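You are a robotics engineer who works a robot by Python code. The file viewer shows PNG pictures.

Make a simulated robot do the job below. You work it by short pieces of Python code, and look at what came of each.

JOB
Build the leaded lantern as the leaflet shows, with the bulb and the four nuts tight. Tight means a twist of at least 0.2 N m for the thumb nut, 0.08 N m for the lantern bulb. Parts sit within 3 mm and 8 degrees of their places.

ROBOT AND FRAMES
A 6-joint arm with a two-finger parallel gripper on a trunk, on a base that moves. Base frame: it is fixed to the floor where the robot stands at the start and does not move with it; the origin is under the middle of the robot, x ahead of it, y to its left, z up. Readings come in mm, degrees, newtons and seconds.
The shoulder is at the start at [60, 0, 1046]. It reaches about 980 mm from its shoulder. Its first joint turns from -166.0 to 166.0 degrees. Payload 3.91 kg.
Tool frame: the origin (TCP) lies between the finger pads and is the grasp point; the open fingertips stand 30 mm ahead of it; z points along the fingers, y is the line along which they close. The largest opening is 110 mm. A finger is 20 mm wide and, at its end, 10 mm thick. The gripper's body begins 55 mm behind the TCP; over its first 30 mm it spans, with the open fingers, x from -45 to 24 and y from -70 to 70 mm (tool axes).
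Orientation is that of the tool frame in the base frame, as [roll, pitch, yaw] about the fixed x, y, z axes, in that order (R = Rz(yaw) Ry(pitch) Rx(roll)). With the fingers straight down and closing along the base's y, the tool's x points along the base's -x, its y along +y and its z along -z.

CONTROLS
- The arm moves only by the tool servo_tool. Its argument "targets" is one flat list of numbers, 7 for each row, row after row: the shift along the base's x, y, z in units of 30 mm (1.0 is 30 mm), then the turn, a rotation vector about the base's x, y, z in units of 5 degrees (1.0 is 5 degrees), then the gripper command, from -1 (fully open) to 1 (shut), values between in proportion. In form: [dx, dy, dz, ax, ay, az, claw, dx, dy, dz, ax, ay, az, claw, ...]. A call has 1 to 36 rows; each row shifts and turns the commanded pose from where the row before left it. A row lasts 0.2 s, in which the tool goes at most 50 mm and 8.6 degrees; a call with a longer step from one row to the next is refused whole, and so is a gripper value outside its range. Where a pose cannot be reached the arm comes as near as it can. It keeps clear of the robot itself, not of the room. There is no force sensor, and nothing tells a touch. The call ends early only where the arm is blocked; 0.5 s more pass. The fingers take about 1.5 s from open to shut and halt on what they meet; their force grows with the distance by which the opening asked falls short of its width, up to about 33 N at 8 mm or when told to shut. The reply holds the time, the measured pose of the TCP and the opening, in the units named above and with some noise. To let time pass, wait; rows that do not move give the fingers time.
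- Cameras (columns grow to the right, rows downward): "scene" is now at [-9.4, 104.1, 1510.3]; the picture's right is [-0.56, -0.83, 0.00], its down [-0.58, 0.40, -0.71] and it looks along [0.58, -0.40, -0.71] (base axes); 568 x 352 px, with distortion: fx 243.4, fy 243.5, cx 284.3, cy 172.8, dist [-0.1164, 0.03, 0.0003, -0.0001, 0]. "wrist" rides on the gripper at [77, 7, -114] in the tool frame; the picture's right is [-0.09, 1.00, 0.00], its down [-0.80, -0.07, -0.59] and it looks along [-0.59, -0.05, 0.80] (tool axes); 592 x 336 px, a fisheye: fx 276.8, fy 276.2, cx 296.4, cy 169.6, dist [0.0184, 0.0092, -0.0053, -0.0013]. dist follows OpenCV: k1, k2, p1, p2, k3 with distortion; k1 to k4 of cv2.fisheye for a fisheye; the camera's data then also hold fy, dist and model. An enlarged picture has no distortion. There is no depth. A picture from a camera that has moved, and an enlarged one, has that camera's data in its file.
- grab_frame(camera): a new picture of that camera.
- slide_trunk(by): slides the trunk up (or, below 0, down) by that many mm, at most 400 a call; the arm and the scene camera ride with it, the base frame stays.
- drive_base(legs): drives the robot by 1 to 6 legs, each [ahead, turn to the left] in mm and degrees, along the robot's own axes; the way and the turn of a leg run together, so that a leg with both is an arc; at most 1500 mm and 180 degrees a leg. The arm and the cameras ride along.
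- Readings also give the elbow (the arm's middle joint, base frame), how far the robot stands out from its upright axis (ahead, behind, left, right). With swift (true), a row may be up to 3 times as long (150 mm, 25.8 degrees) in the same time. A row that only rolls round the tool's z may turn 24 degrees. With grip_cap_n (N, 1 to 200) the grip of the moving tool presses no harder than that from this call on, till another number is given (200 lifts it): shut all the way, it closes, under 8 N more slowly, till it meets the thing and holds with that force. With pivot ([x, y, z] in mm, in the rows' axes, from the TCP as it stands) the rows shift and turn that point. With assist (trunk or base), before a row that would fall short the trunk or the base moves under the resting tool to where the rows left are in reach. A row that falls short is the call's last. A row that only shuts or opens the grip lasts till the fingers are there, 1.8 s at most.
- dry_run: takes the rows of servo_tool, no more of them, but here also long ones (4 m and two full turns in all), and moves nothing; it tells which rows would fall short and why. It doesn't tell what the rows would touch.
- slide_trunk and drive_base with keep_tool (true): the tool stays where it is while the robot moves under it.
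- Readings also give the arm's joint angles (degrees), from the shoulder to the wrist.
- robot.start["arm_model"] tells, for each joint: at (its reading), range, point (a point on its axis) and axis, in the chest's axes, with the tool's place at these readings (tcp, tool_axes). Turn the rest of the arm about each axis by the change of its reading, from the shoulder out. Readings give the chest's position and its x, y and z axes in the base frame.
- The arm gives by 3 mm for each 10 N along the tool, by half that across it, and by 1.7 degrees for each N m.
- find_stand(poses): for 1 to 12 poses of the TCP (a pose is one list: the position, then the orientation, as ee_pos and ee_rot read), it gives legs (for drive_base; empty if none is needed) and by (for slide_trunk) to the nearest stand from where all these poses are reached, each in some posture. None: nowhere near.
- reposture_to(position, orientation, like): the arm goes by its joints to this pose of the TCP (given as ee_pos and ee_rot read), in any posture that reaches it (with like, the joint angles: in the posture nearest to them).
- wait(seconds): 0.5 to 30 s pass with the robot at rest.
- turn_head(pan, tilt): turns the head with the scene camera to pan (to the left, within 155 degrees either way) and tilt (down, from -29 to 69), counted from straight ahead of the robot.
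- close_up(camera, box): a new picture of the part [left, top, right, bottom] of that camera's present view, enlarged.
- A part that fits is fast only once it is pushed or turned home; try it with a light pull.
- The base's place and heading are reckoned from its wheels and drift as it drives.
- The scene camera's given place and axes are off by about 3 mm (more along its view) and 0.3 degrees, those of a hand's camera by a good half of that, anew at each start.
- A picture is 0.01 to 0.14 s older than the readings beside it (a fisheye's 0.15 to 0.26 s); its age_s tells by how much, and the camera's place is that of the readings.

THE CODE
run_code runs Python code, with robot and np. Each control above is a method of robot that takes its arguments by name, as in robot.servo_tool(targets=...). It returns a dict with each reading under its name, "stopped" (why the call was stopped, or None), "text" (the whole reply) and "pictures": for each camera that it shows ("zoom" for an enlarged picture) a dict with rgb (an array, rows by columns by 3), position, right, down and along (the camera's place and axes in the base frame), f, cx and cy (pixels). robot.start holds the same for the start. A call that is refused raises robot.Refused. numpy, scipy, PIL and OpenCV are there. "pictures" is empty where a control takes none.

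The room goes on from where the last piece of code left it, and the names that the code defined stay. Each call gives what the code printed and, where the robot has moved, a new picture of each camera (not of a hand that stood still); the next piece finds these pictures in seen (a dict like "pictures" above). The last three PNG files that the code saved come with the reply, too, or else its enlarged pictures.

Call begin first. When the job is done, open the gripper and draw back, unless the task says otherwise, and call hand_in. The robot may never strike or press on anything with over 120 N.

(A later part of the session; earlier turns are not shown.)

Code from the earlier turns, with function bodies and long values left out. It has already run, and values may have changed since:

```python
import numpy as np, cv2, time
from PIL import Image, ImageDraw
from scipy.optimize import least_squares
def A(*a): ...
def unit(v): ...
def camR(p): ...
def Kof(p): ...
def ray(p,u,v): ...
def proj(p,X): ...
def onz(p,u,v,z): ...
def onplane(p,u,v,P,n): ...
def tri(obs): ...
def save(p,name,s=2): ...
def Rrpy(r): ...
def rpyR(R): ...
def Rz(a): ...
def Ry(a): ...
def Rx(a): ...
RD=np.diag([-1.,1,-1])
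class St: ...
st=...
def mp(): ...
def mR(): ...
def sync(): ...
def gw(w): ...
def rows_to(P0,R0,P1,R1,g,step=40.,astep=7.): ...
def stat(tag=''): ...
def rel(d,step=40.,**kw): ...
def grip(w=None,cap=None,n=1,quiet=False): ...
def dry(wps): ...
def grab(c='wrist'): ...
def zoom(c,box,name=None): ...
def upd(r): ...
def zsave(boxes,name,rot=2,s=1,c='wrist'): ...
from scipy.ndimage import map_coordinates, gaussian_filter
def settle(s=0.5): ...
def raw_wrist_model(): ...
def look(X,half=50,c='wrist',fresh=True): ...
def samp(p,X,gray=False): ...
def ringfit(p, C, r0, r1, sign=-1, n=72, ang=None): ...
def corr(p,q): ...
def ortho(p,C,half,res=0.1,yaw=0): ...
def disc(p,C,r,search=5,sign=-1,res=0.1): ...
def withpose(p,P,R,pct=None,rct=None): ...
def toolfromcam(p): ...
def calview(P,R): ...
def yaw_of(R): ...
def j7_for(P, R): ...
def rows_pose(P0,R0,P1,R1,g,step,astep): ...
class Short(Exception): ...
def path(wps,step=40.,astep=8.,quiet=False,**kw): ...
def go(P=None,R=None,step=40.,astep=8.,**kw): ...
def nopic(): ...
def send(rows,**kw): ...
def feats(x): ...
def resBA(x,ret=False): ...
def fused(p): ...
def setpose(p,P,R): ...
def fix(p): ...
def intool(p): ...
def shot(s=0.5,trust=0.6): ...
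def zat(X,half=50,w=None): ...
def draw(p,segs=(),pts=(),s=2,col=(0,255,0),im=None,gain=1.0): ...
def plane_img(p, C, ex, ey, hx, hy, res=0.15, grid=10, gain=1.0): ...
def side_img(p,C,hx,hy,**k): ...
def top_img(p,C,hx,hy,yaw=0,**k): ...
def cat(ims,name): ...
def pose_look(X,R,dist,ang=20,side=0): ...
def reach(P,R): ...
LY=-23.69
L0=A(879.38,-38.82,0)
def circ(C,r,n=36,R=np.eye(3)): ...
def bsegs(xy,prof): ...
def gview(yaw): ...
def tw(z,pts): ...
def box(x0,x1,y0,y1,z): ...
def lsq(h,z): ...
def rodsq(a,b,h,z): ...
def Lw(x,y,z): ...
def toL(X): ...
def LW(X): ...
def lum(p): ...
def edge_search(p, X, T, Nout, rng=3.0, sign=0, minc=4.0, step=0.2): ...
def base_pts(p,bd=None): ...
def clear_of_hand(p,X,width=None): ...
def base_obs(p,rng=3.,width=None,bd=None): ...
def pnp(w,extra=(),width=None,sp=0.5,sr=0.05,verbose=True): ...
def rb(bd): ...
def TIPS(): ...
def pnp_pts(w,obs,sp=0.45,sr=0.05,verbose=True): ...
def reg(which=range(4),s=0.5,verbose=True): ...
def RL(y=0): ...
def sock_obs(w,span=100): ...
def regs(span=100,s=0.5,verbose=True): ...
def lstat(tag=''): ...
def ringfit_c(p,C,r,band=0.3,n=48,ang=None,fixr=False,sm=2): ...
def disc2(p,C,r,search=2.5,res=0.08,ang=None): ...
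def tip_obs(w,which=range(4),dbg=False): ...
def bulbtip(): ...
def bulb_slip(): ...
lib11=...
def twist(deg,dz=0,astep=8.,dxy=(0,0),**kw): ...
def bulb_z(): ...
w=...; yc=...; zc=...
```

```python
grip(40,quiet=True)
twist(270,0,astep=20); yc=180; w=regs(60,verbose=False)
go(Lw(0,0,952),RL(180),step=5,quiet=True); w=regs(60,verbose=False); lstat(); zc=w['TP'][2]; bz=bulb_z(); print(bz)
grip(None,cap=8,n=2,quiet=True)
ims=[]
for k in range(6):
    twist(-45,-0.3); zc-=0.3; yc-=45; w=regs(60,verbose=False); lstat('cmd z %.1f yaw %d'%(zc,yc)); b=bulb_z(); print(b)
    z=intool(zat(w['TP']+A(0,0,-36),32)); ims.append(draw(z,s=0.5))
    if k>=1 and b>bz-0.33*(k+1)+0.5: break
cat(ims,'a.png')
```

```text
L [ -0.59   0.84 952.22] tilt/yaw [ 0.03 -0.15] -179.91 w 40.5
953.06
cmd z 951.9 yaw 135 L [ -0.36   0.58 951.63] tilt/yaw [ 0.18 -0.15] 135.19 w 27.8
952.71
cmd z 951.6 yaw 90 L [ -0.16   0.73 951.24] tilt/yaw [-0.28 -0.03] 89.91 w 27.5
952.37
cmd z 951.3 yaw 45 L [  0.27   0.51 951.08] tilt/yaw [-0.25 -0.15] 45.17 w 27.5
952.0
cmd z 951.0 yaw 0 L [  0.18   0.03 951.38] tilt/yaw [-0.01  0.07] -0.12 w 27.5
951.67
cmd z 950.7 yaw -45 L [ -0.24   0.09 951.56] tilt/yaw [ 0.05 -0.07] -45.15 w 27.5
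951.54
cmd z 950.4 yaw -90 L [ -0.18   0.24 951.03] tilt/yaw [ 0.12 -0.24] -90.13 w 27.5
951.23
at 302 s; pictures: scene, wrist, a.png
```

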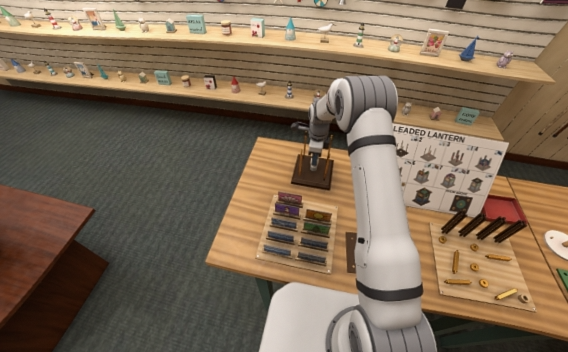

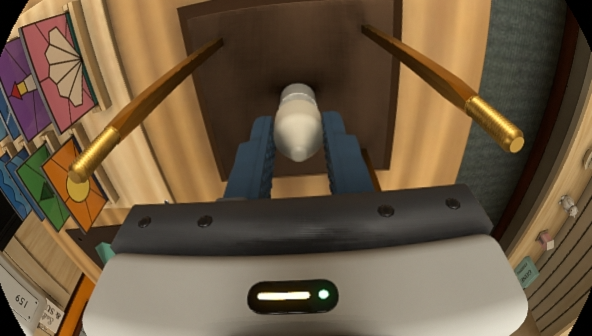

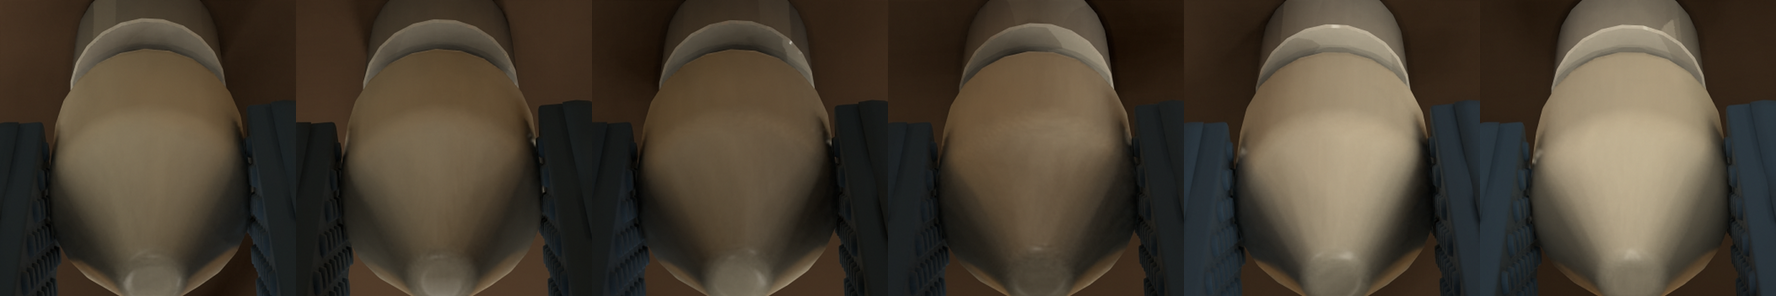

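```python
def bulb_phase(bz):
    w=st.w; z=zat(Lw(0,0,915),28); d=w['position']-L0; a0=np.degrees(np.arctan2(d[1],d[0])); C=Lw(0,0,bz-40)
    ang=a0+np.linspace(-60,60,241); th=np.radians(ang); rr=np.arange(13.7,15.3,0.02)
    X=C+np.stack([np.outer(np.cos(th),rr),np.outer(np.sin(th),rr),0*np.outer(th,rr)],-1)
    g=gaussian_filter(samp(z,X),(1,3,0)); dd=np.linalg.norm(np.gradient(g,axis=1),axis=2); dd[:,:8]=0; dd[:,-8:]=0; r=rr[dd.argmax(1)]
    r=r-np.polyval(np.polyfit(ang-a0,r,4),ang-a0); r=np.clip(r,-0.2,0.2); out={}
    for N in (16,18,20,24):
        c=np.mean(r*np.exp(-1j*N*(th-np.radians(LY)))); out[N]=(round(abs(c),3),round(-np.degrees(np.angle(c))/N%(360/N),1))
    return out
print(bulb_phase(951.2))
grip(40,quiet=True)
twist(270,0,astep=20); yc=180; w=regs(60,verbose=False)
go(Lw(0,0,952),RL(180),step=5,quiet=True); w=regs(60,verbose=False); lstat(); zc=w['TP'][2]; bz=bulb_z(); print(bz,bulb_phase(bz))
grip(None,cap=8,n=2,quiet=True)
for k in range(4):
    twist(-30,-0.2); zc-=0.2; yc-=30; w=regs(60,verbose=False); lstat('cmd z %.1f yaw %d'%(zc,yc)); b=bulb_z(); print(b,bulb_phase(b))
nopic()
```

```text
{16: (np.float64(0.04), np.float64(18.1)), 18: (np.float64(0.028), np.float64(15.9)), 20: (np.float64(0.024), np.float64(4.5)), 24: (np.float64(0.004), np.float64(2.0))}
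 L [ -0.9  -0.6 952.4] tilt/yaw [0.01 0.36] -179.9 w 40.3
951.3 {16: (np.float64(0.047), np.float64(17.0)), 18: (np.float64(0.014), np.float64(4.7)), 20: (np.float64(0.029), np.float64(3.7)), 24: (np.float64(0.002), np.float64(6.3))}
cmd z 952.2 yaw 150 L [ -0.31   0.28 952.44] tilt/yaw [0.02 0.5 ] 150.02 w 27.3
951.02 {16: (np.float64(0.049), np.float64(9.8)), 18: (np.float64(0.01), np.float64(18.0)), 20: (np.float64(0.028), np.float64(10.1)), 24: (np.float64(0.002), np.float64(11.0))}
cmd z 952.0 yaw 120 L [ -0.24   0.21 952.18] tilt/yaw [-0.14  0.33] 119.91 w 27.3
950.72 {16: (np.float64(0.048), np.float64(4.1)), 18: (np.float64(0.019), np.float64(6.9)), 20: (np.float64(0.031), np.float64(17.9)), 24: (np.float64(0.018), np.float64(14.1))}
cmd z 951.8 yaw 90 L [ -0.17   0.31 951.75] tilt/yaw [-0.31  0.29] 89.91 w 27.3
950.49 {16: (np.float64(0.051), np.float64(17.8)), 18: (np.float64(0.018), np.float64(15.4)), 20: (np.float64(0.033), np.float64(4.2)), 24: (np.float64(0.006), np.float64(12.0))}
cmd z 951.6 yaw 60 L [ -0.16   0.18 951.59] tilt/yaw [-0.45  0.13] 59.87 w 27.3
950.14 {16: (np.float64(0.046), np.float64(10.3)), 18: (np.float64(0.004), np.float64(18.8)), 20: (np.float64(0.028), np.float64(10.6)), 24: (np.float64(0.008), np.float64(0.2))}
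at 315 s; pictures: scene, wrist, none.png
```

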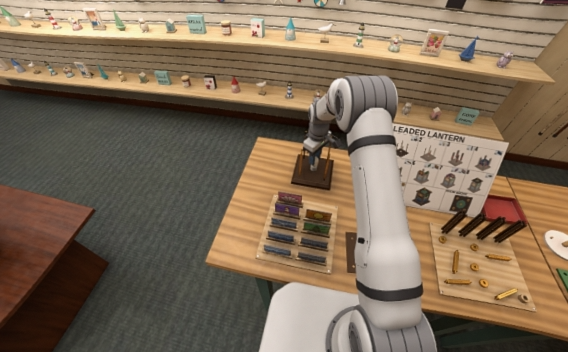

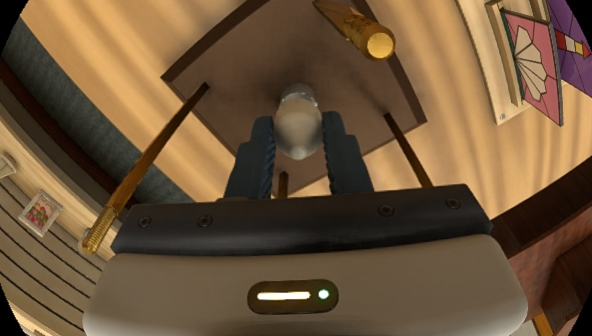

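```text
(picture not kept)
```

```python
ph=10.3
for k in range(13):
    twist(-15,-0.1); zc-=0.1; yc-=15; w=regs(60,verbose=False); lstat('cmd z %.1f yaw %d'%(zc,yc)); b=bulb_z(); p16=bulb_phase(b)[16]
    lag=(p16[1]-(ph-15)+11.25)%22.5-11.25; ph=p16[1]; print(b,p16,'lag',round(lag,1))
    if abs(lag)>3: break
nopic()
```

```text
cmd z 951.5 yaw 45 L [ -0.17   0.18 951.64] tilt/yaw [-0.45  0.11] 45.0 w 27.3
950.24 (np.float64(0.046), np.float64(19.4)) lag 1.6
cmd z 951.4 yaw 30 L [ -0.22   0.22 951.39] tilt/yaw [-0.49  0.05] 30.18 w 27.3
950.05 (np.float64(0.045), np.float64(4.5)) lag 0.1
cmd z 951.3 yaw 15 L [ -0.1    0.19 951.02] tilt/yaw [-0.4 -0. ] 14.87 w 27.3
949.98 (np.float64(0.02), np.float64(13.3)) lag 1.3
cmd z 951.2 yaw 0 L [ -0.11   0.1  950.74] tilt/yaw [-0.3  -0.11] 0.12 w 27.3
949.77 (np.float64(0.022), np.float64(19.7)) lag -1.1
cmd z 951.1 yaw -15 L [ -0.14   0.08 950.55] tilt/yaw [-0.22 -0.11] -14.92 w 27.3
949.58 (np.float64(0.027), np.float64(5.2)) lag 0.5
cmd z 951.0 yaw -30 L [ -0.19   0.01 950.4 ] tilt/yaw [-0.01 -0.08] -30.14 w 27.3
949.78 (np.float64(0.028), np.float64(12.3)) lag -0.4
cmd z 950.9 yaw -45 L [ -0.24   0.11 950.31] tilt/yaw [ 0.04 -0.02] -44.89 w 27.3
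949.6 (np.float64(0.025), np.float64(18.7)) lag -1.1
cmd z 950.8 yaw -60 L [ -0.22   0.09 949.87] tilt/yaw [0.11 0.  ] -59.87 w 27.3
949.46 (np.float64(0.038), np.float64(4.1)) lag 0.4
cmd z 950.7 yaw -75 L [ -0.17   0.23 949.83] tilt/yaw [0.09 0.04] -74.8 w 27.3
949.4 (np.float64(0.044), np.float64(11.6)) lag 0.0
cmd z 950.6 yaw -90 L [ -0.21   0.61 949.36] tilt/yaw [0.24 0.09] -89.81 w 27.5
949.4 (np.float64(0.043), np.float64(19.6)) lag 0.5
cmd z 950.5 yaw -105 L [ -0.15   0.13 949.05] tilt/yaw [0.13 0.03] -105.03 w 27.6
949.29 (np.float64(0.049), np.float64(4.0)) lag -0.6
cmd z 950.4 yaw -120 L [  0.07   0.31 948.66] tilt/yaw [-0.05  0.31] -119.91 w 27.5
949.32 (np.float64(0.044), np.float64(11.4)) lag -0.1
cmd z 950.3 yaw -135 L [ -0.2   -0.2  947.35] tilt/yaw [-0.14  0.14] -134.85 w 27.7
949.39 (np.float64(0.036), np.float64(17.7)) lag -1.2
at 331 s; pictures: scene, wrist, none.png
```

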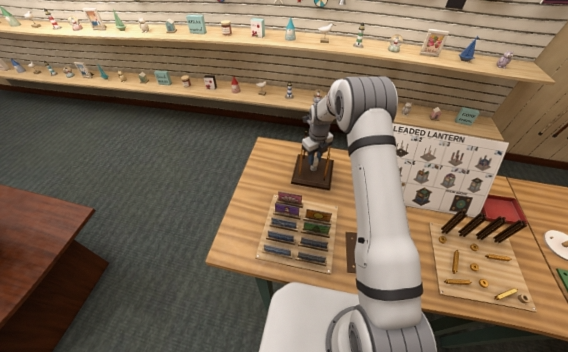

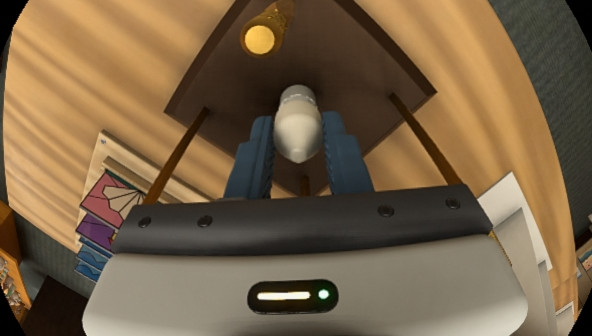

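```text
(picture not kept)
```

```python
grip(40,quiet=True); w=regs(60,verbose=False); lstat(); print(bulb_z(),bulb_phase(949.2)[16])
twist(315,3,astep=20); yc=180; w=regs(60,verbose=False); lstat()
go(Lw(0,0,951),RL(180),step=5,quiet=True); w=regs(60,verbose=False); lstat(); zc=w['TP'][2]; bz=bulb_z(); print(bz,bulb_phase(bz)[16])
s_=grab('scene'); u,v=proj(s_,Lw(0,0,915)); z=zoom('scene',[u-30,v-20,u+30,v+20]); draw(z,s=1.5,gain=1.4).save('a.png')
```

```text
L [  0.03  -0.14 946.98] tilt/yaw [-0.14  0.14] -134.85 w 39.7
949.29 (np.float64(0.031), np.float64(17.8))
 L [ -0.68   0.09 950.52] tilt/yaw [-0.1  -0.05] -179.8 w 39.7
 L [  0.56   0.45 950.85] tilt/yaw [-0.1  -0.05] -179.86 w 39.7
949.35 (np.float64(0.04), np.float64(18.1))
at 338 s; pictures: scene, wrist, a.png
```

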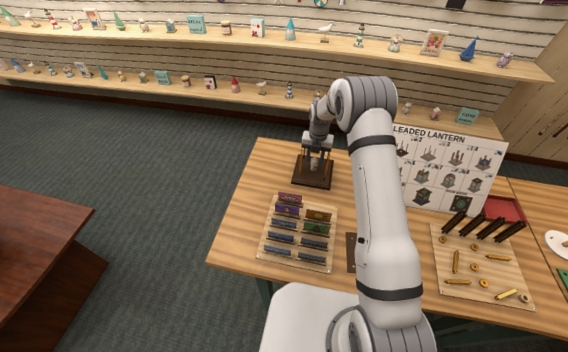

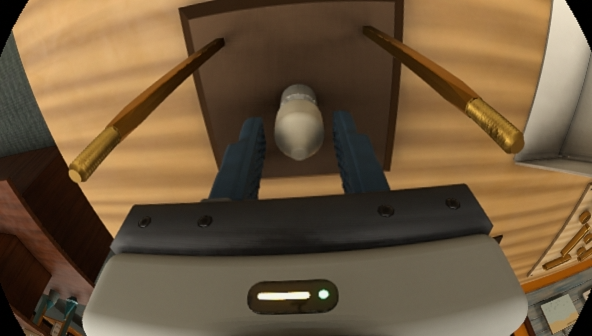

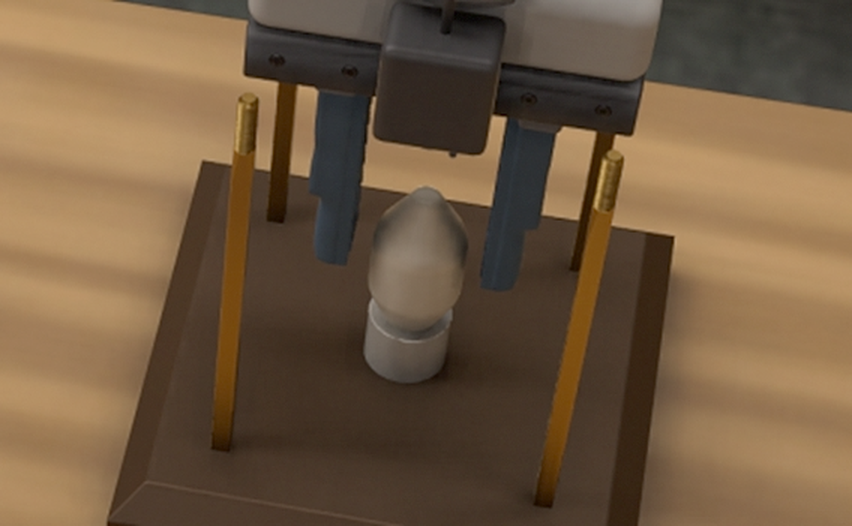

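```python
grip(None,cap=8,n=2,quiet=True); w=regs(60,verbose=False); lstat(); ph=bulb_phase(949.3)[16][1]; print(ph)
tot=0
for k in range(8):
    twist(-6,0); yc-=6; w=regs(60,verbose=False); lstat('yaw %d'%(yc)); p16=bulb_phase(949.3)[16]
    lag=(p16[1]-(ph-6)+11.25)%22.5-11.25; ph=p16[1]; tot+=lag; print(bulb_z(),p16,'lag',round(lag,1),round(tot,1))
    if tot>8: break
nopic()
```

```text
L [  0.76  -0.06 950.55] tilt/yaw [-0.17  0.44] -179.87 w 27.5
16.3
yaw 174 L [  0.03   0.1  950.59] tilt/yaw [0.03 0.13] 174.29 w 27.5
949.32 (np.float64(0.05), np.float64(12.7)) lag 2.4 2.4
yaw 168 L [  0.38   0.03 950.68] tilt/yaw [0.07 0.05] 168.04 w 27.4
949.32 (np.float64(0.041), np.float64(6.9)) lag 0.2 2.6
yaw 162 L [  0.5   -0.15 950.58] tilt/yaw [0.   0.13] 162.16 w 27.3
949.3 (np.float64(0.045), np.float64(0.7)) lag -0.2 2.4
yaw 156 L [ -0.29   0.15 950.7 ] tilt/yaw [0.03 0.14] 156.26 w 27.3
949.26 (np.float64(0.048), np.float64(16.9)) lag -0.3 2.1
yaw 150 L [  0.34  -0.16 950.87] tilt/yaw [-0.01  0.02] 149.97 w 27.2
949.31 (np.float64(0.051), np.float64(10.7)) lag -0.2 1.9
yaw 144 L [  0.45  -0.29 950.67] tilt/yaw [-0.    0.04] 144.21 w 27.1
949.27 (np.float64(0.046), np.float64(4.8)) lag 0.1 2.0
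yaw 138 L [  0.61  -0.46 950.7 ] tilt/yaw [0.04 0.05] 138.33 w 27.1
949.27 (np.float64(0.046), np.float64(22.2)) lag 0.9 2.9
yaw 132 L [  0.51  -0.34 950.68] tilt/yaw [0.16 0.08] 132.15 w 27.5
949.33 (np.float64(0.054), np.float64(16.1)) lag -0.1 2.8
at 348 s; pictures: scene, wrist, none.png
```

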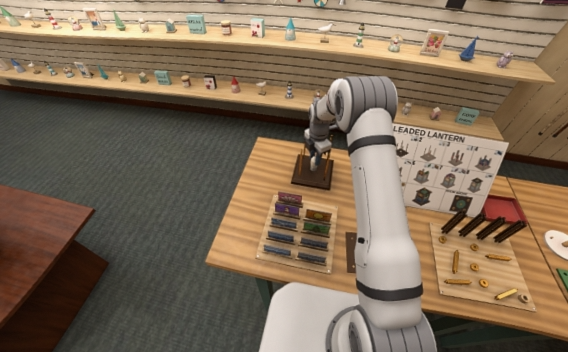

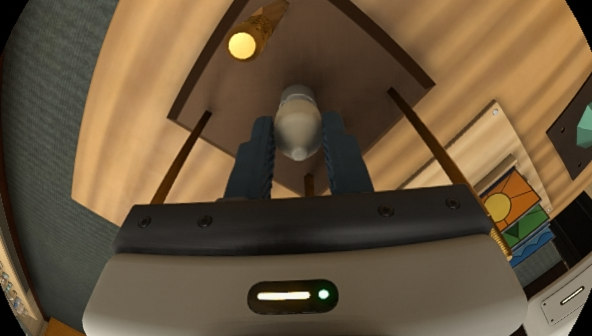

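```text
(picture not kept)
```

```python
def probe(cap,steps=2,d=6):
    global yc
    grip(33,quiet=True); grip(None,cap=cap,n=3,quiet=True); w=regs(60,verbose=False); ph=bulb_phase(949.3)[16][1]; y0=yaw_of(w['TR']); out=[]
    for k in range(steps):
        twist(-d,0); yc-=d; w=regs(60,verbose=False); p=bulb_phase(949.3)[16][1]; mv=(p-ph+15)%22.5-15; ph=p; out.append((round(mv,1),round((yaw_of(w['TR'])-y0+180)%360-180+d*(k+1),2),st.r['gripper_width']))
    print('cap',cap,'bulb moved, hand lag, width',[tuple(float(x) for x in o) for o in out],'z',round(w['TP'][2],1),bulb_z())
probe(2); probe(4)
nopic()
```

```text
cap 2 bulb moved, hand lag, width [(-7.4, -0.04, 27.7), (-5.2, -0.16, 27.4)] z 951.1 949.41
cap 4 bulb moved, hand lag, width [(-6.4, -0.14, 27.7), (-5.5, -0.14, 27.6)] z 951.4 949.3
at 358 s; pictures: scene, wrist, none.png
```

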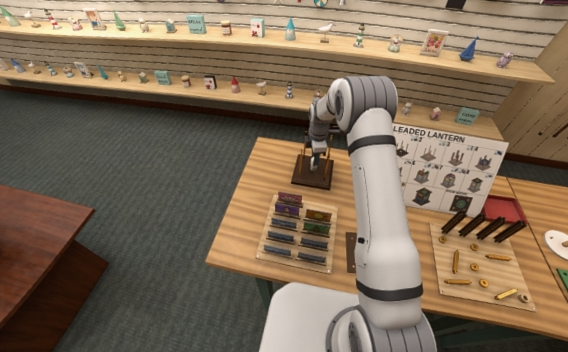

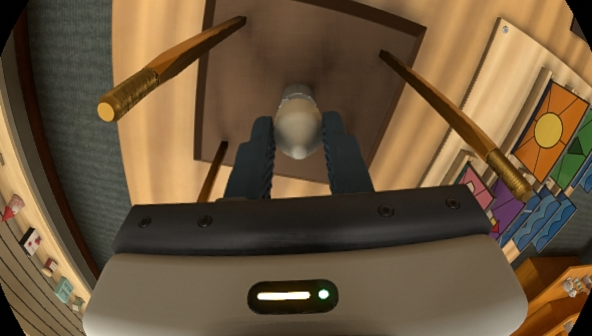

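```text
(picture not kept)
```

```python
grip(36,quiet=True); ims=[]
for k in range(3):
    w=regs(60,verbose=False); print(yc,bulb_phase(949.3)[16],bulb_z())
    z=zat(Lw(0,0,915),28); ims.append(top_img(z,Lw(0,0,909.3),17,17,yaw=LY,res=0.08,grid=0,gain=1.3))
    if k<2: twist(-9,0); yc-=9
cat(ims,'a.png')
```

```text
108 (np.float64(0.044), np.float64(14.3)) 949.23
99 (np.float64(0.04), np.float64(4.4)) 949.28
90 (np.float64(0.049), np.float64(19.1)) 949.3
at 361 s; pictures: scene, wrist, a.png
```

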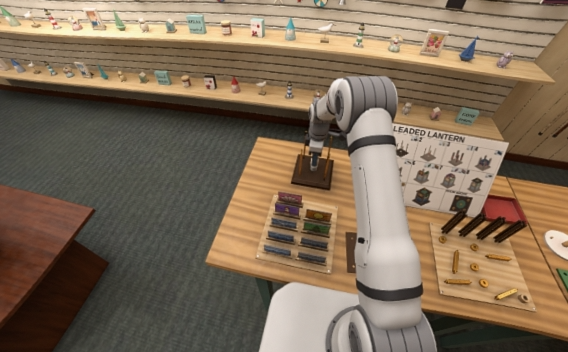

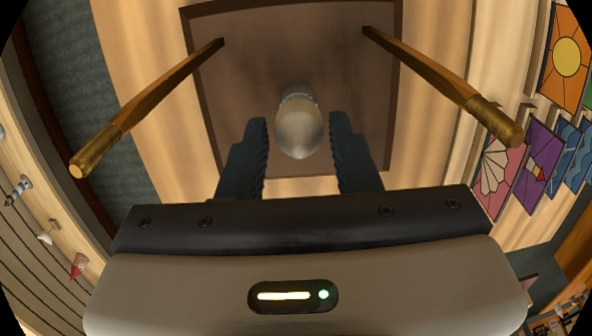

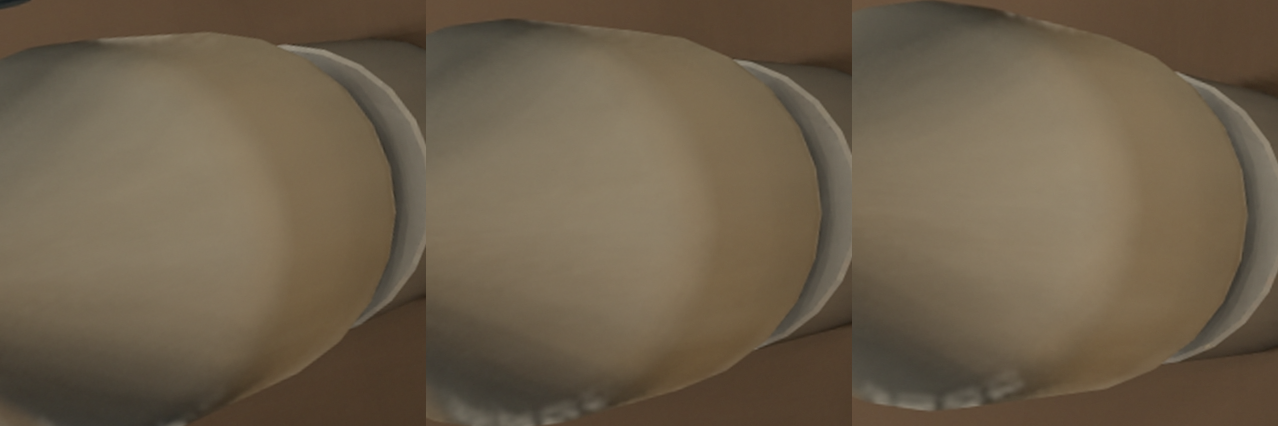

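```python
def bulb_edge(w,bz=949.3):
    z=zat(Lw(0,0,913),25,w); d=w['position']-L0; a0=np.degrees(np.arctan2(d[1],d[0])); C=Lw(0,0,bz-40)
    ang=a0+np.linspace(-65,65,261); th=np.radians(ang); rr=np.arange(13.6,15.2,0.02)
    X=C+np.stack([np.outer(np.cos(th),rr),np.outer(np.sin(th),rr),0*np.outer(th,rr)],-1)
    g=gaussian_filter(samp(z,X),(1,2,0)); dd=np.linalg.norm(np.gradient(g,axis=1),axis=2); dd[:,:6]=0; dd[:,-6:]=0
    return ang-LY,rr[dd.argmax(1)],g
def polyfit_phase(ang,r,N):
    best=[]
    th=np.radians(ang); M=np.stack([np.ones_like(th),np.cos(th),np.sin(th)],1)
    for ph in np.arange(0,360/N,0.25):
        m=14.5*np.cos(np.pi/N)/np.cos(np.radians((ang-ph)%(360/N)-180/N)); e=r-m; wv=np.ones_like(e)
        for it in range(6):
            c=np.linalg.lstsq(M*wv[:,None],e*wv,rcond=None)[0]; rs=e-M@c; wv=1/np.sqrt(1+(rs/0.04)**2)
        best.append((np.mean(np.log1p((rs/0.04)**2)),ph))
    b=min(best); return round(b[1],2),round(b[0],2),round(max(best)[0],2)
ims=[]
for k in range(3):
    w=regs(60,verbose=False); ang,r_,g=bulb_edge(w); print(yc,[(N,polyfit_phase(ang,r_,N)) for N in (16,20)])
    ims.append(Image.fromarray(np.clip(g.transpose(1,0,2)*1.5,0,255).astype(np.uint8)).resize((390,160)))
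    if k<2: twist(9,0); yc+=9
cat(ims,'a.png')
```

```text
90 [(16, (np.float64(19.25), np.float64(1.7), np.float64(2.05))), (20, (np.float64(12.5), np.float64(1.54), np.float64(1.66)))]
99 [(16, (np.float64(9.75), np.float64(1.74), np.float64(2.17))), (20, (np.float64(9.75), np.float64(1.56), np.float64(1.71)))]
108 [(16, (np.float64(14.25), np.float64(1.8), np.float64(2.01))), (20, (np.float64(5.0), np.float64(1.6), np.float64(1.72)))]
at 364 s; pictures: scene, wrist, a.png
```

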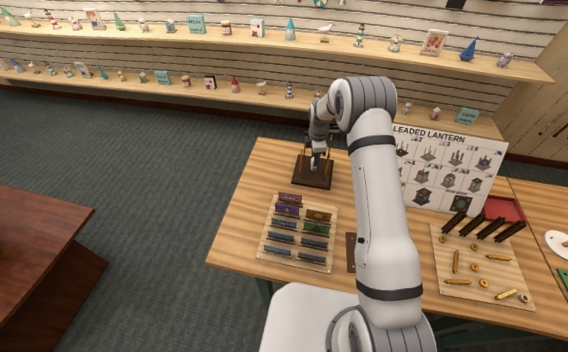

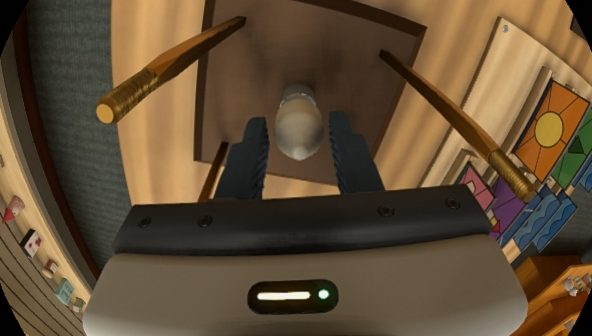

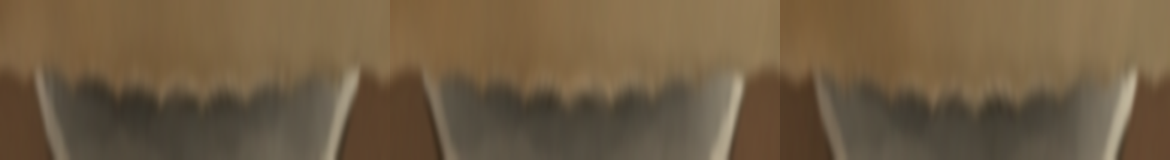

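```python
def bphase(w,N=24):
    ang,r_,g=bulb_edge(w); a0=ang.mean(); m=np.abs(ang-a0)<31; a=ang[m]; r_=r_[m]; x=(a-a0)/30
    M=np.stack([x**0,x,x*x,np.cos(np.radians(N*a)),np.sin(np.radians(N*a))],1); wv=np.ones_like(a)
    for it in range(5):
        c=np.linalg.lstsq(M*wv[:,None],r_*wv,rcond=None)[0]; rs=r_-M@c; wv=1/np.sqrt(1+(rs/0.05)**2)
    return float(round(np.degrees(np.arctan2(c[4],c[3]))/N%(360/N),1)),float(round(np.hypot(c[3],c[4]),3))
for k in range(3):
    w=regs(60,verbose=False); print(yc,bphase(w))
    if k<2: twist(-6,0); yc-=6
def probe(cap,steps=3,d=5):
    global yc
    grip(34,quiet=True); w=regs(60,verbose=False); ph=bphase(w)[0]; y0=yaw_of(w['TR']); grip(None,cap=cap,n=3,quiet=True); out=[]
    for k in range(steps):
        twist(-d,0); yc-=d; w=regs(60,verbose=False); p=bphase(w)[0]; mv=(p-ph+10)%15-10; ph=p; y1=yaw_of(w['TR']); out.append((round(mv,1),round((y1-y0+180)%360-180+d*(k+1),2),st.r['gripper_width']))
    grip(34,quiet=True); w=regs(60,verbose=False); p=bphase(w)[0]
    print('cap',cap,'bulb moved, hand lag, width',[tuple(float(x) for x in o) for o in out],'release: bulb',round((p-ph+7.5)%15-7.5,1),'hand',round(yaw_of(w['TR'])-y1,2),'z',round(w['TP'][2],1),bulb_z())
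probe(8); probe(13)
nopic()
```

```text
108 (14.5, 0.046)
102 (14.4, 0.044)
96 (14.6, 0.042)
cap 8 bulb moved, hand lag, width [(0.1, 0.07, 27.4), (-0.3, -0.09, 27.1), (-0.3, 0.17, 27.1)] release: bulb 0.1 hand 0.0 z 950.9 949.31
cap 13 bulb moved, hand lag, width [(-2.2, -0.11, 27.3), (-0.4, -0.11, 27.2), (0.3, 0.01, 27.2)] release: bulb 0.0 hand -0.01 z 951.0 949.23
at 381 s; pictures: scene, wrist, none.png
```

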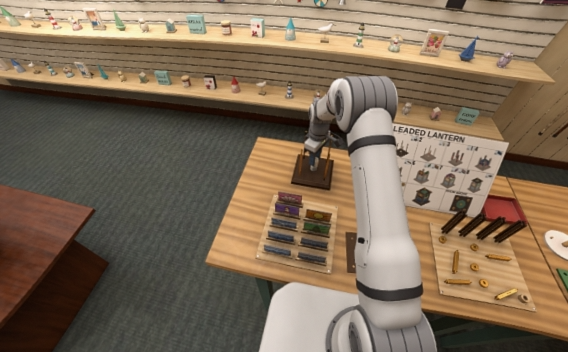

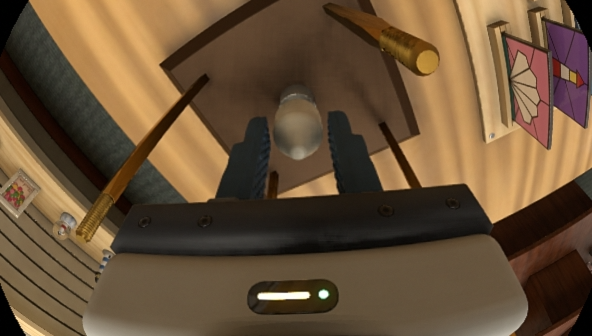

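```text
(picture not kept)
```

```python
go(Lw(0,0,952),RL(90),step=5,quiet=True); yc=90; w=regs(60,verbose=False); lstat()
grip(None,cap=13,n=3,quiet=True); w=regs(60,verbose=False); lstat(); z0=w['TP'][2]
r=upd(robot.servo_tool(targets=[0,0,-2/30,0,0,0,1]*4)); print(r['ee_pos'][2]-z0); w=regs(60,verbose=False); print('moved',w['TP'][2]-z0,'of -8')
settle(2); w=regs(60,verbose=False); print('moved',w['TP'][2]-z0,'of -8')
grip(36,quiet=True); w=regs(60,verbose=False); print('released',w['TP'][2]-z0,bulb_z(),bphase(w))
nopic()
```

```text
L [ -0.24  -0.15 952.31] tilt/yaw [-0.15  0.11] 89.76 w 34.0
 L [  0.02   0.01 952.18] tilt/yaw [-0.06  0.13] 89.74 w 27.1
-2.480664007024302
moved -2.5340194464263277 of -8
moved -2.6967891688730106 of -8
released -7.9917092022921 949.2 (12.1, 0.046)
at 390 s; pictures: scene, wrist, none.png
```

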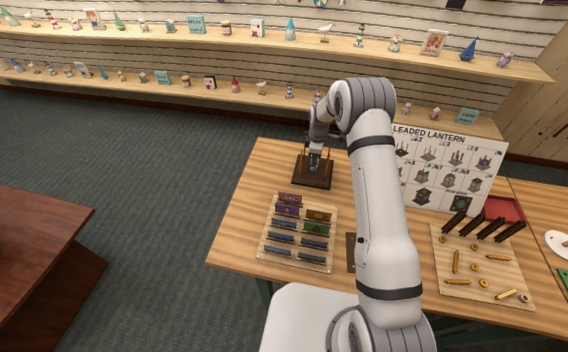

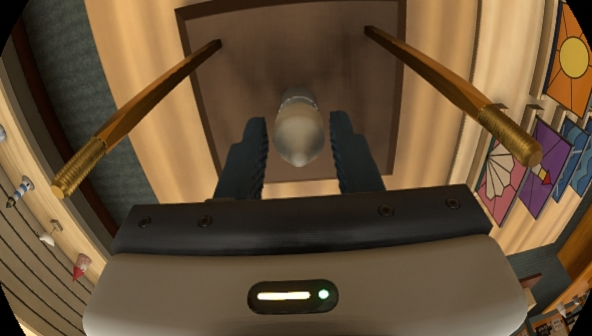

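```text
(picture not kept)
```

```python
go(Lw(0,0,1100),RL(90),step=25,quiet=True)
grip(90,quiet=True)
path([(Lw(-150,0,1200),RL(0)),(A(480,-480,1200),RL(0)),(A(440,-515,1130),RL(0))])
w=shot(); PC=A(468,-524,960); z=zat(PC,100); wp1,zp1=w,z
draw(z,s=2,gain=1.6).save('a.png')
```

```text
t 399.5 pos [ 440.6 -515.8 1132.1] err [ 0.6 -0.8  2.1] rerr [ 0.14 -0.17  0.09] w 89.9 J [47.6, 32.5, 0.0, 88.9, 0.2, 58.7, -47.4]
at 400 s; pictures: scene, wrist, a.png
```

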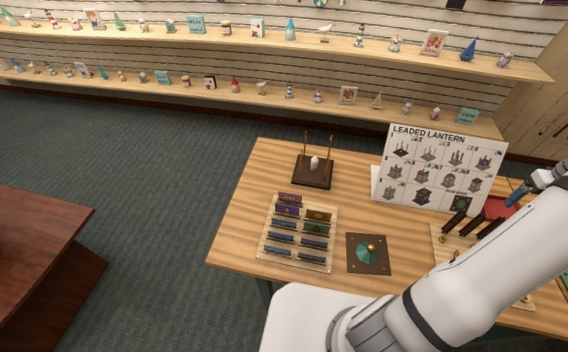

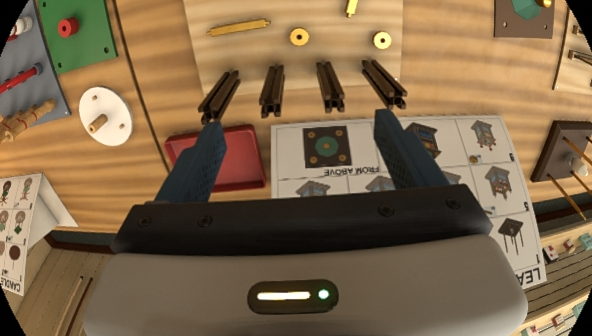

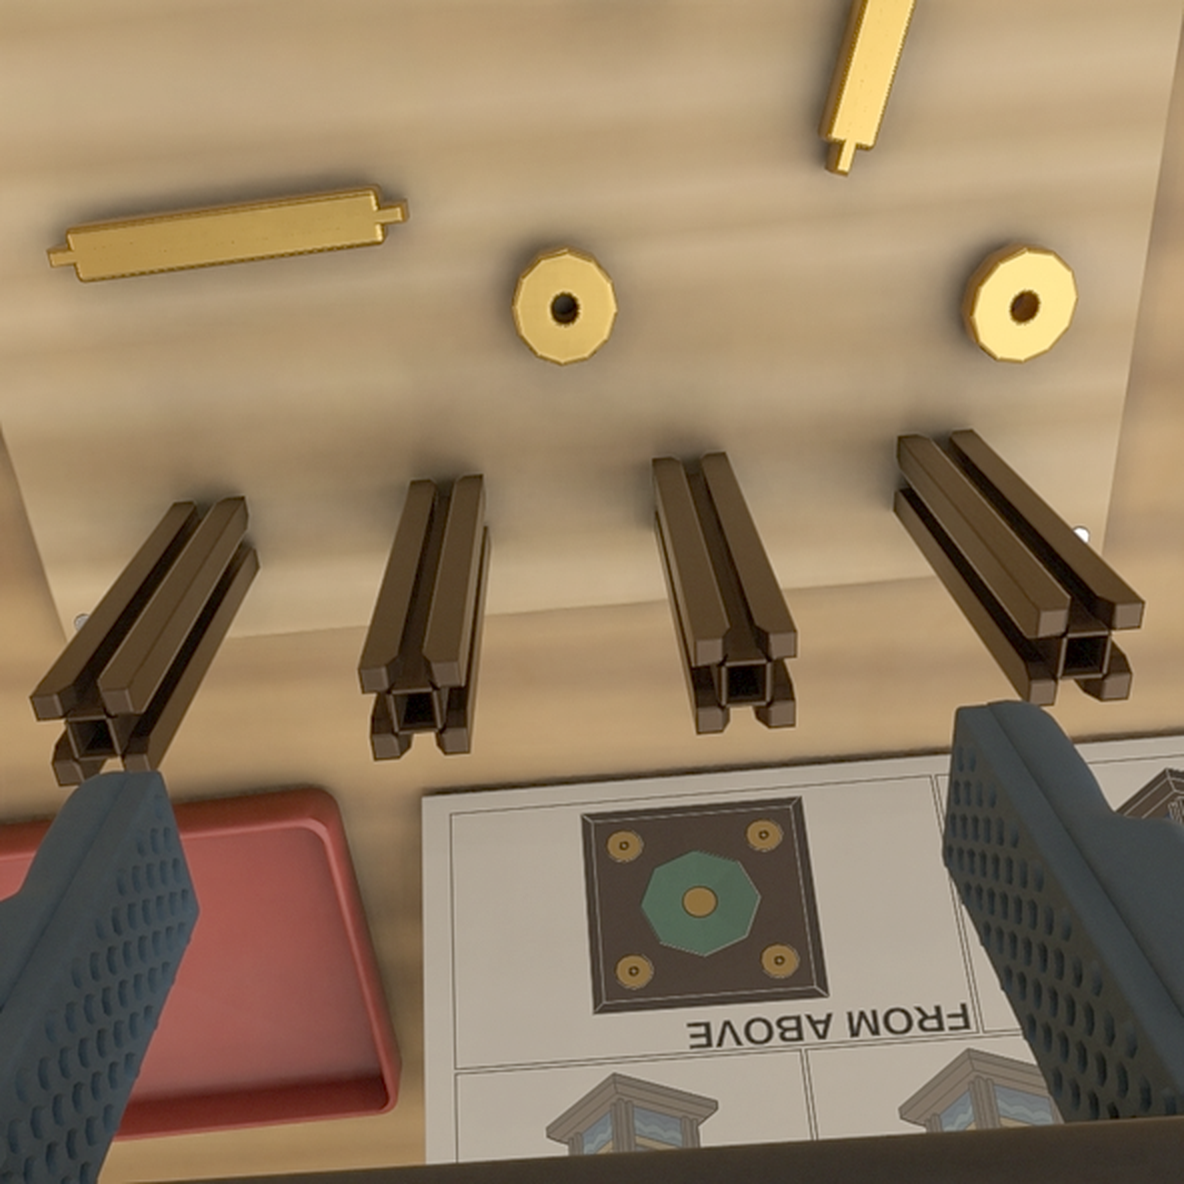

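```python
def vert_top(p,ub,ut,zb):
    B=onz(p,*ub,zb); d=ray(p,*ut); s=np.dot((B-p['position'])[:2],d[:2])/np.dot(d[:2],d[:2]); return B,p['position']+s*d
h=lambda u,v:((u+0.5)/2-0.5,(v+0.5)/2-0.5)
print(vert_top(zp1,h(972,430),h(1144,601),858.3))
print(vert_top(zp1,h(176,503),h(31,696),858.3))
grip(110,quiet=True)
go(A(465,-522,1090),RL(0)); wp2=shot()
for c in [(95,737),(418,712),(745,684),(1086,654)]: print(onz(zp1,*h(*c),986))
PO=[onz(zp1,*h(*c),986) for c in [(95,737),(418,712),(745,684),(1086,654)]]
zs2=[zat(P_,30) for P_ in PO]
cat([top_img(z,P_,16,16,yaw=LY,res=0.075,grid=4,gain=1.8) for z,P_ in list(zip(zs2,PO))[1:3]]+[top_img(zp1,PO[2],16,16,yaw=LY,res=0.075,grid=4,gain=1.8)],'a.png')
```

```text
(array([ 507.31, -423.44,  858.3 ]), array([ 507.25, -423.28,  989.44]))
(array([ 420.74, -622.91,  858.3 ]), array([ 420.27, -623.07,  990.22]))
 t 401.7 pos [ 466.  -522.6 1088.4] err [ 1.  -0.6 -1.6] rerr [ 0.18 -0.08  0.09] w 110.0 J [45.4, 37.3, 0.0, 87.6, 0.1, 55.1, -45.1]  
[ 434.28 -619.87  986.  ]
[ 461.37 -558.49  986.  ]
[ 487.68 -497.47  986.  ]
[ 514.28 -435.34  986.  ]
at 402 s; pictures: scene, wrist, a.png
```

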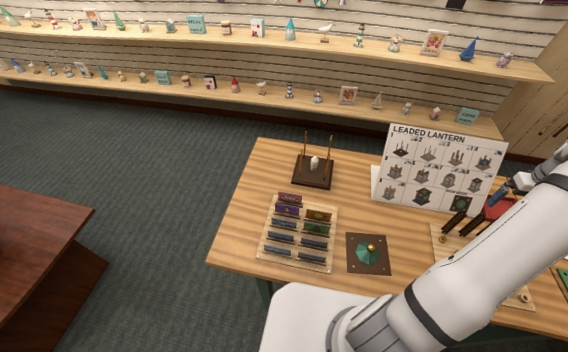

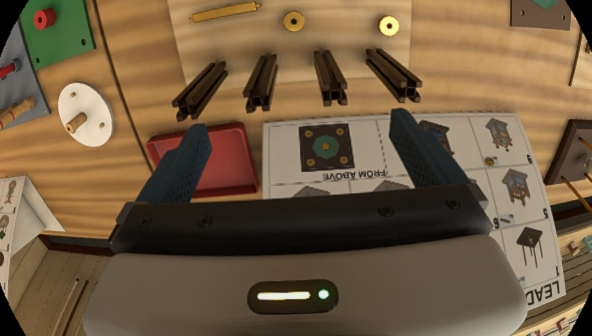

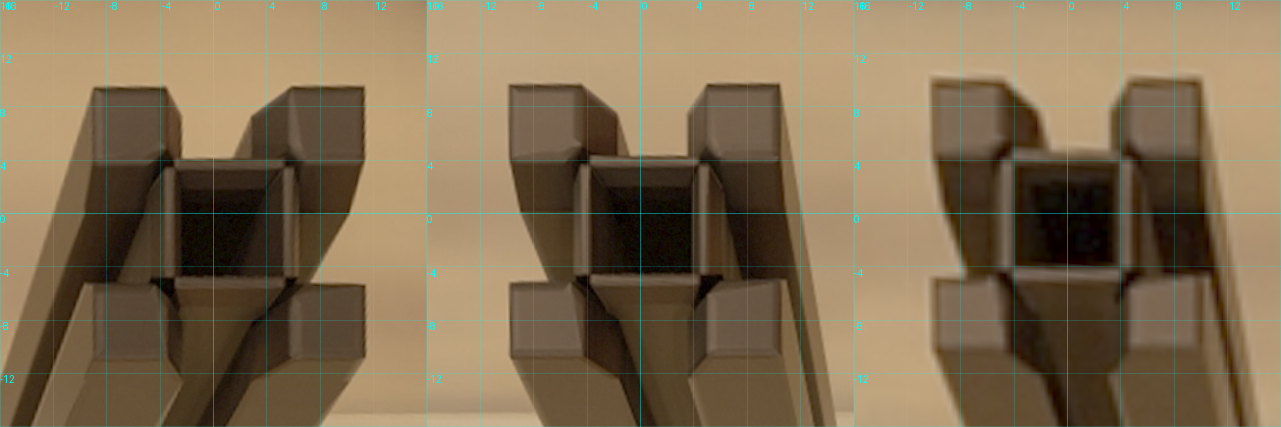

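```python
lib12=r'''
def logim(p):
    if '_g' not in p: p['_g']=np.log(np.asarray(p['rgb'],float)+12)
    return p['_g']
def seg_pts(segs,ds=0.7,trim=0.5):
    X=[];T=[]
    for sg in segs:
        sg=np.asarray(sg,float)
        for a,b in zip(sg[:-1],sg[1:]):
            L=np.linalg.norm(b-a); t=(b-a)/L; tr=min(trim,L/2); n=max(1,int((L-2*tr)/ds)+1)
            for s_ in (np.linspace(tr,L-tr,n) if n>1 else [L/2]): X.append(a+s_*t); T.append(t)
    return np.array(X),np.array(T)
def edge_prof(p,X,T,rng,step=0.5):
    uv=np.atleast_2d(proj(p,X)); t=np.atleast_2d(proj(p,X+0.3*T))-uv; t/=np.linalg.norm(t,axis=1)[:,None]; n=np.stack([-t[:,1],t[:,0]],1)
    s=np.arange(-rng-2,rng+2.01,step); G=logim(p); H,W=G.shape[:2]; g=0
    for k in (-2,-1,0,1,2):
        q=uv[:,None,:]+s[None,:,None]*n[:,None,:]+k*t[:,None,:]
        g=g+np.stack([map_coordinates(G[...,c],[q[...,1],q[...,0]],order=1,mode='nearest') for c in range(3)],-1)/5
    d=np.linalg.norm(np.gradient(gaussian_filter(g,(0,0.8/step,0)),axis=1),axis=2)/step
    ins=(uv[:,0]>3)&(uv[:,0]<W-4)&(uv[:,1]>3)&(uv[:,1]<H-4); m=int(2/step)
    return uv,n,s[m:-m],d[:,m:-m],ins
def gradim(p,sig):
    key='_gr%g'%sig
    if key not in p:
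        gy,gx=np.gradient(gaussian_filter(logim(p),(sig,sig,0)),axis=(0,1)); a,b,c=(gx*gx).sum(2),(gy*gy).sum(2),(gx*gy).sum(2); k=1/(a+b+(0.03/sig)**2); p[key]=((a-b)*k,2*c*k)
    return p[key]
def escore(p,X,T,sig=1.5):
    uv=np.atleast_2d(proj(p,X)); t=np.atleast_2d(proj(p,X+0.3*T))-uv; t/=np.linalg.norm(t,axis=1)[:,None]; a,b=gradim(p,sig)
    c=[uv[:,1],uv[:,0]]; return np.mean(-map_coordinates(a,c,order=1)*(t[:,0]**2-t[:,1]**2)-map_coordinates(b,c,order=1)*2*t[:,0]*t[:,1])
def efit(pics,model,q0,sig,rngs=(6,3,2),vis=None,minc=0.015,verbose=False):
    # model(q)->(X,T); sig prior sigmas
    q0=np.array(q0,float); q=q0.copy(); sig=np.array(sig,float)
    for rng in rngs:
        X,T=model(q); ob=[]
        for p in pics:
            uv,n,s,d,ok=edge_prof(p,X,T,rng); k=np.clip((d*np.exp(-0.5*(s/rng)**2)).argmax(1),1,len(s)-2); i=np.arange(len(k)); a,b,c=d[i,k-1],d[i,k],d[i,k+1]
            off=np.clip(0.5*(a-c)/np.minimum(a-2*b+c,-1e-9),-1,1); ok&=(b>minc)&(b>=a*0.97)&(b>=c*0.97)
            if vis is not None: ok&=vis(p,X)
            if ok.any(): ob.append((p,ok,(uv+(s[k]+off*0.5)[:,None]*n)[ok],n[ok]))
        def res(q,raw=False):
            X,_=model(q); e=np.concatenate([((np.atleast_2d(proj(p,X[ok]))-f)*n).sum(1) for p,ok,f,n in ob])
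            if raw: return e
            e=e/(rng/4); return np.r_[np.sign(e)*np.sqrt(np.log1p(e*e))*0.5,(q-q0)/sig]
        q=least_squares(res,q,x_scale=np.minimum(sig,1)).x
    e=res(q,True); info=(len(e),int(len(X)*len(pics)),round(float(np.median(np.abs(e))),2))
    if verbose: print(' fit',q,info)
    return q,info
def coarse(pics,model,q0,grids,sig=1.5):
    import itertools
    best=(-9,None); keys=list(grids)
    for c in itertools.product(*[grids[k] for k in keys]):
        q=np.array(q0,float); q[keys]+=c; X,T=model(q); sc=np.mean([escore(p,X,T,sig) for p in pics])
        if sc>best[0]: best=(sc,q)
    return best[1],best[0]
def rect(x0,x1,y0,y1,z=0): return np.array([(x0,y0,z),(x1,y0,z),(x1,y1,z),(x0,y1,z),(x0,y0,z)],float)
def place(XT,P,R): return XT[0]@R.T+P, XT[1]@R.T
def psegs(segs,P,R): return [np.asarray(s,float)@R.T+P for s in segs]
def post_top(h=10.,g=4.6):
    return [rect(a*g,a*h,b*g,b*h) for a in(-1,1) for b in(-1,1)]
'''
exec(lib12); open('/workdir/lib12.py','w').write(lib12)
PT=seg_pts(post_top())
mpost=lambda q:place(PT,q[:3],Rz(q[3]))
POS=[]
for i in range(4):
    q=np.r_[onz(zp1,*h(*[(95,737),(418,712),(745,684),(1086,654)][i]),990),LY]
    g=np.arange(-2,2.1,0.4)
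    qa,sc=coarse([zs2[i]],mpost,q,{0:g,1:g},2); qa,ia=efit([zs2[i]],mpost,qa,[3,3,0.01,3])
    qb,sc=coarse([zp1],mpost,q,{0:g,1:g},1); qb,ib=efit([zp1],mpost,qb,[3,3,0.01,3],rngs=(3,2))
    print(qa,ia,qb,ib); POS.append(qa)
cat([draw(zs2[i],psegs(post_top(),POS[i][:3],Rz(POS[i][3])),s=1,gain=1.8) for i in (1,3)],'a.png')
```

```text
[ 432.86 -618.56  990.    -23.49] (73, 112, 0.14) [ 433.16 -618.37  990.    -23.24] (96, 112, 0.29)
[ 458.98 -557.82  990.    -23.02] (65, 112, 0.37) [ 459.57 -557.7   990.    -23.46] (95, 112, 0.28)
[ 485.49 -497.39  990.    -23.52] (84, 112, 0.27) [ 485.95 -497.16  990.    -23.42] (98, 112, 0.27)
[ 511.83 -436.72  990.    -23.47] (86, 112, 0.16) [ 512.32 -436.3   990.    -23.34] (108, 112, 0.3)
at 402 s; pictures: a.png
```

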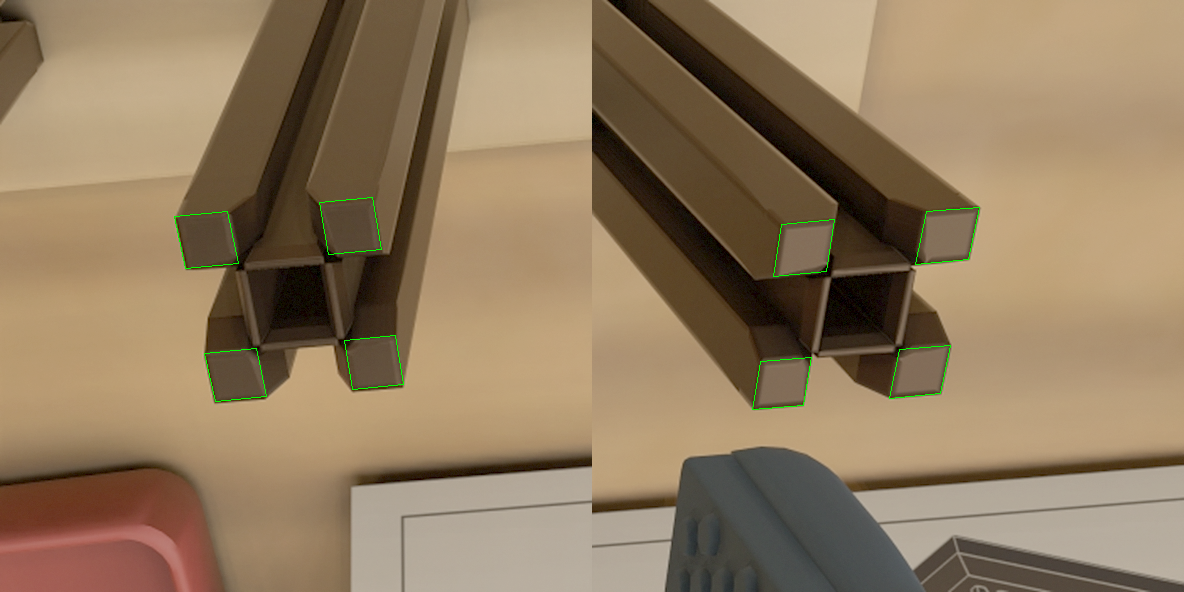

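```python
def RY(yaw): return Rz(yaw)@RD
def fit_post_top(q,half=35,span=1.6):
    w=st.w; z=zat(q[:3],half); g=np.arange(-span,span+0.01,0.4)
    vis=lambda p,X:clear_of_hand(p,X)
    qa,sc=coarse([z],mpost,q,{0:g,1:g},2.5); qa,ia=efit([z],mpost,qa,[2,2,0.01,1],vis=vis); return qa,ia,z
def pick_post(i):
    q=POS[i].copy(); q[2]=989.6; R=RY(q[3]); grip(40,quiet=True)
    path([(A(q[0],q[1],1100),R),(A(q[0],q[1],1030),R)],quiet=True); w=shot(trust=1)
    q,ia,z=fit_post_top(q); print(q,ia)
    go(A(q[0],q[1],975),RY(q[3]),step=20,quiet=True); w=shot(trust=1)
    q,ia,z=fit_post_top(q,45); e=(q[:3]-w['TP'])@w['TR']; print('in tool',e,ia,'yaw',q[3]-yaw_of(w['TR']))
    if np.hypot(*e[:2])>0.5: go(A(q[0],q[1],975),RY(q[3]),step=20,quiet=True)
    return q,z
q,z=pick_post(3)
draw(z,psegs(post_top(),q[:3],Rz(q[3])),s=1,gain=1.8).save('a.png')
```

```text
[ 512.06 -436.49  989.6   -23.44] (79, 112, 0.36)
in tool [ -0.11  -2.1  -16.89] (71, 112, 0.32) yaw 0.08439560884281505
at 410 s; pictures: scene, wrist, a.png
```

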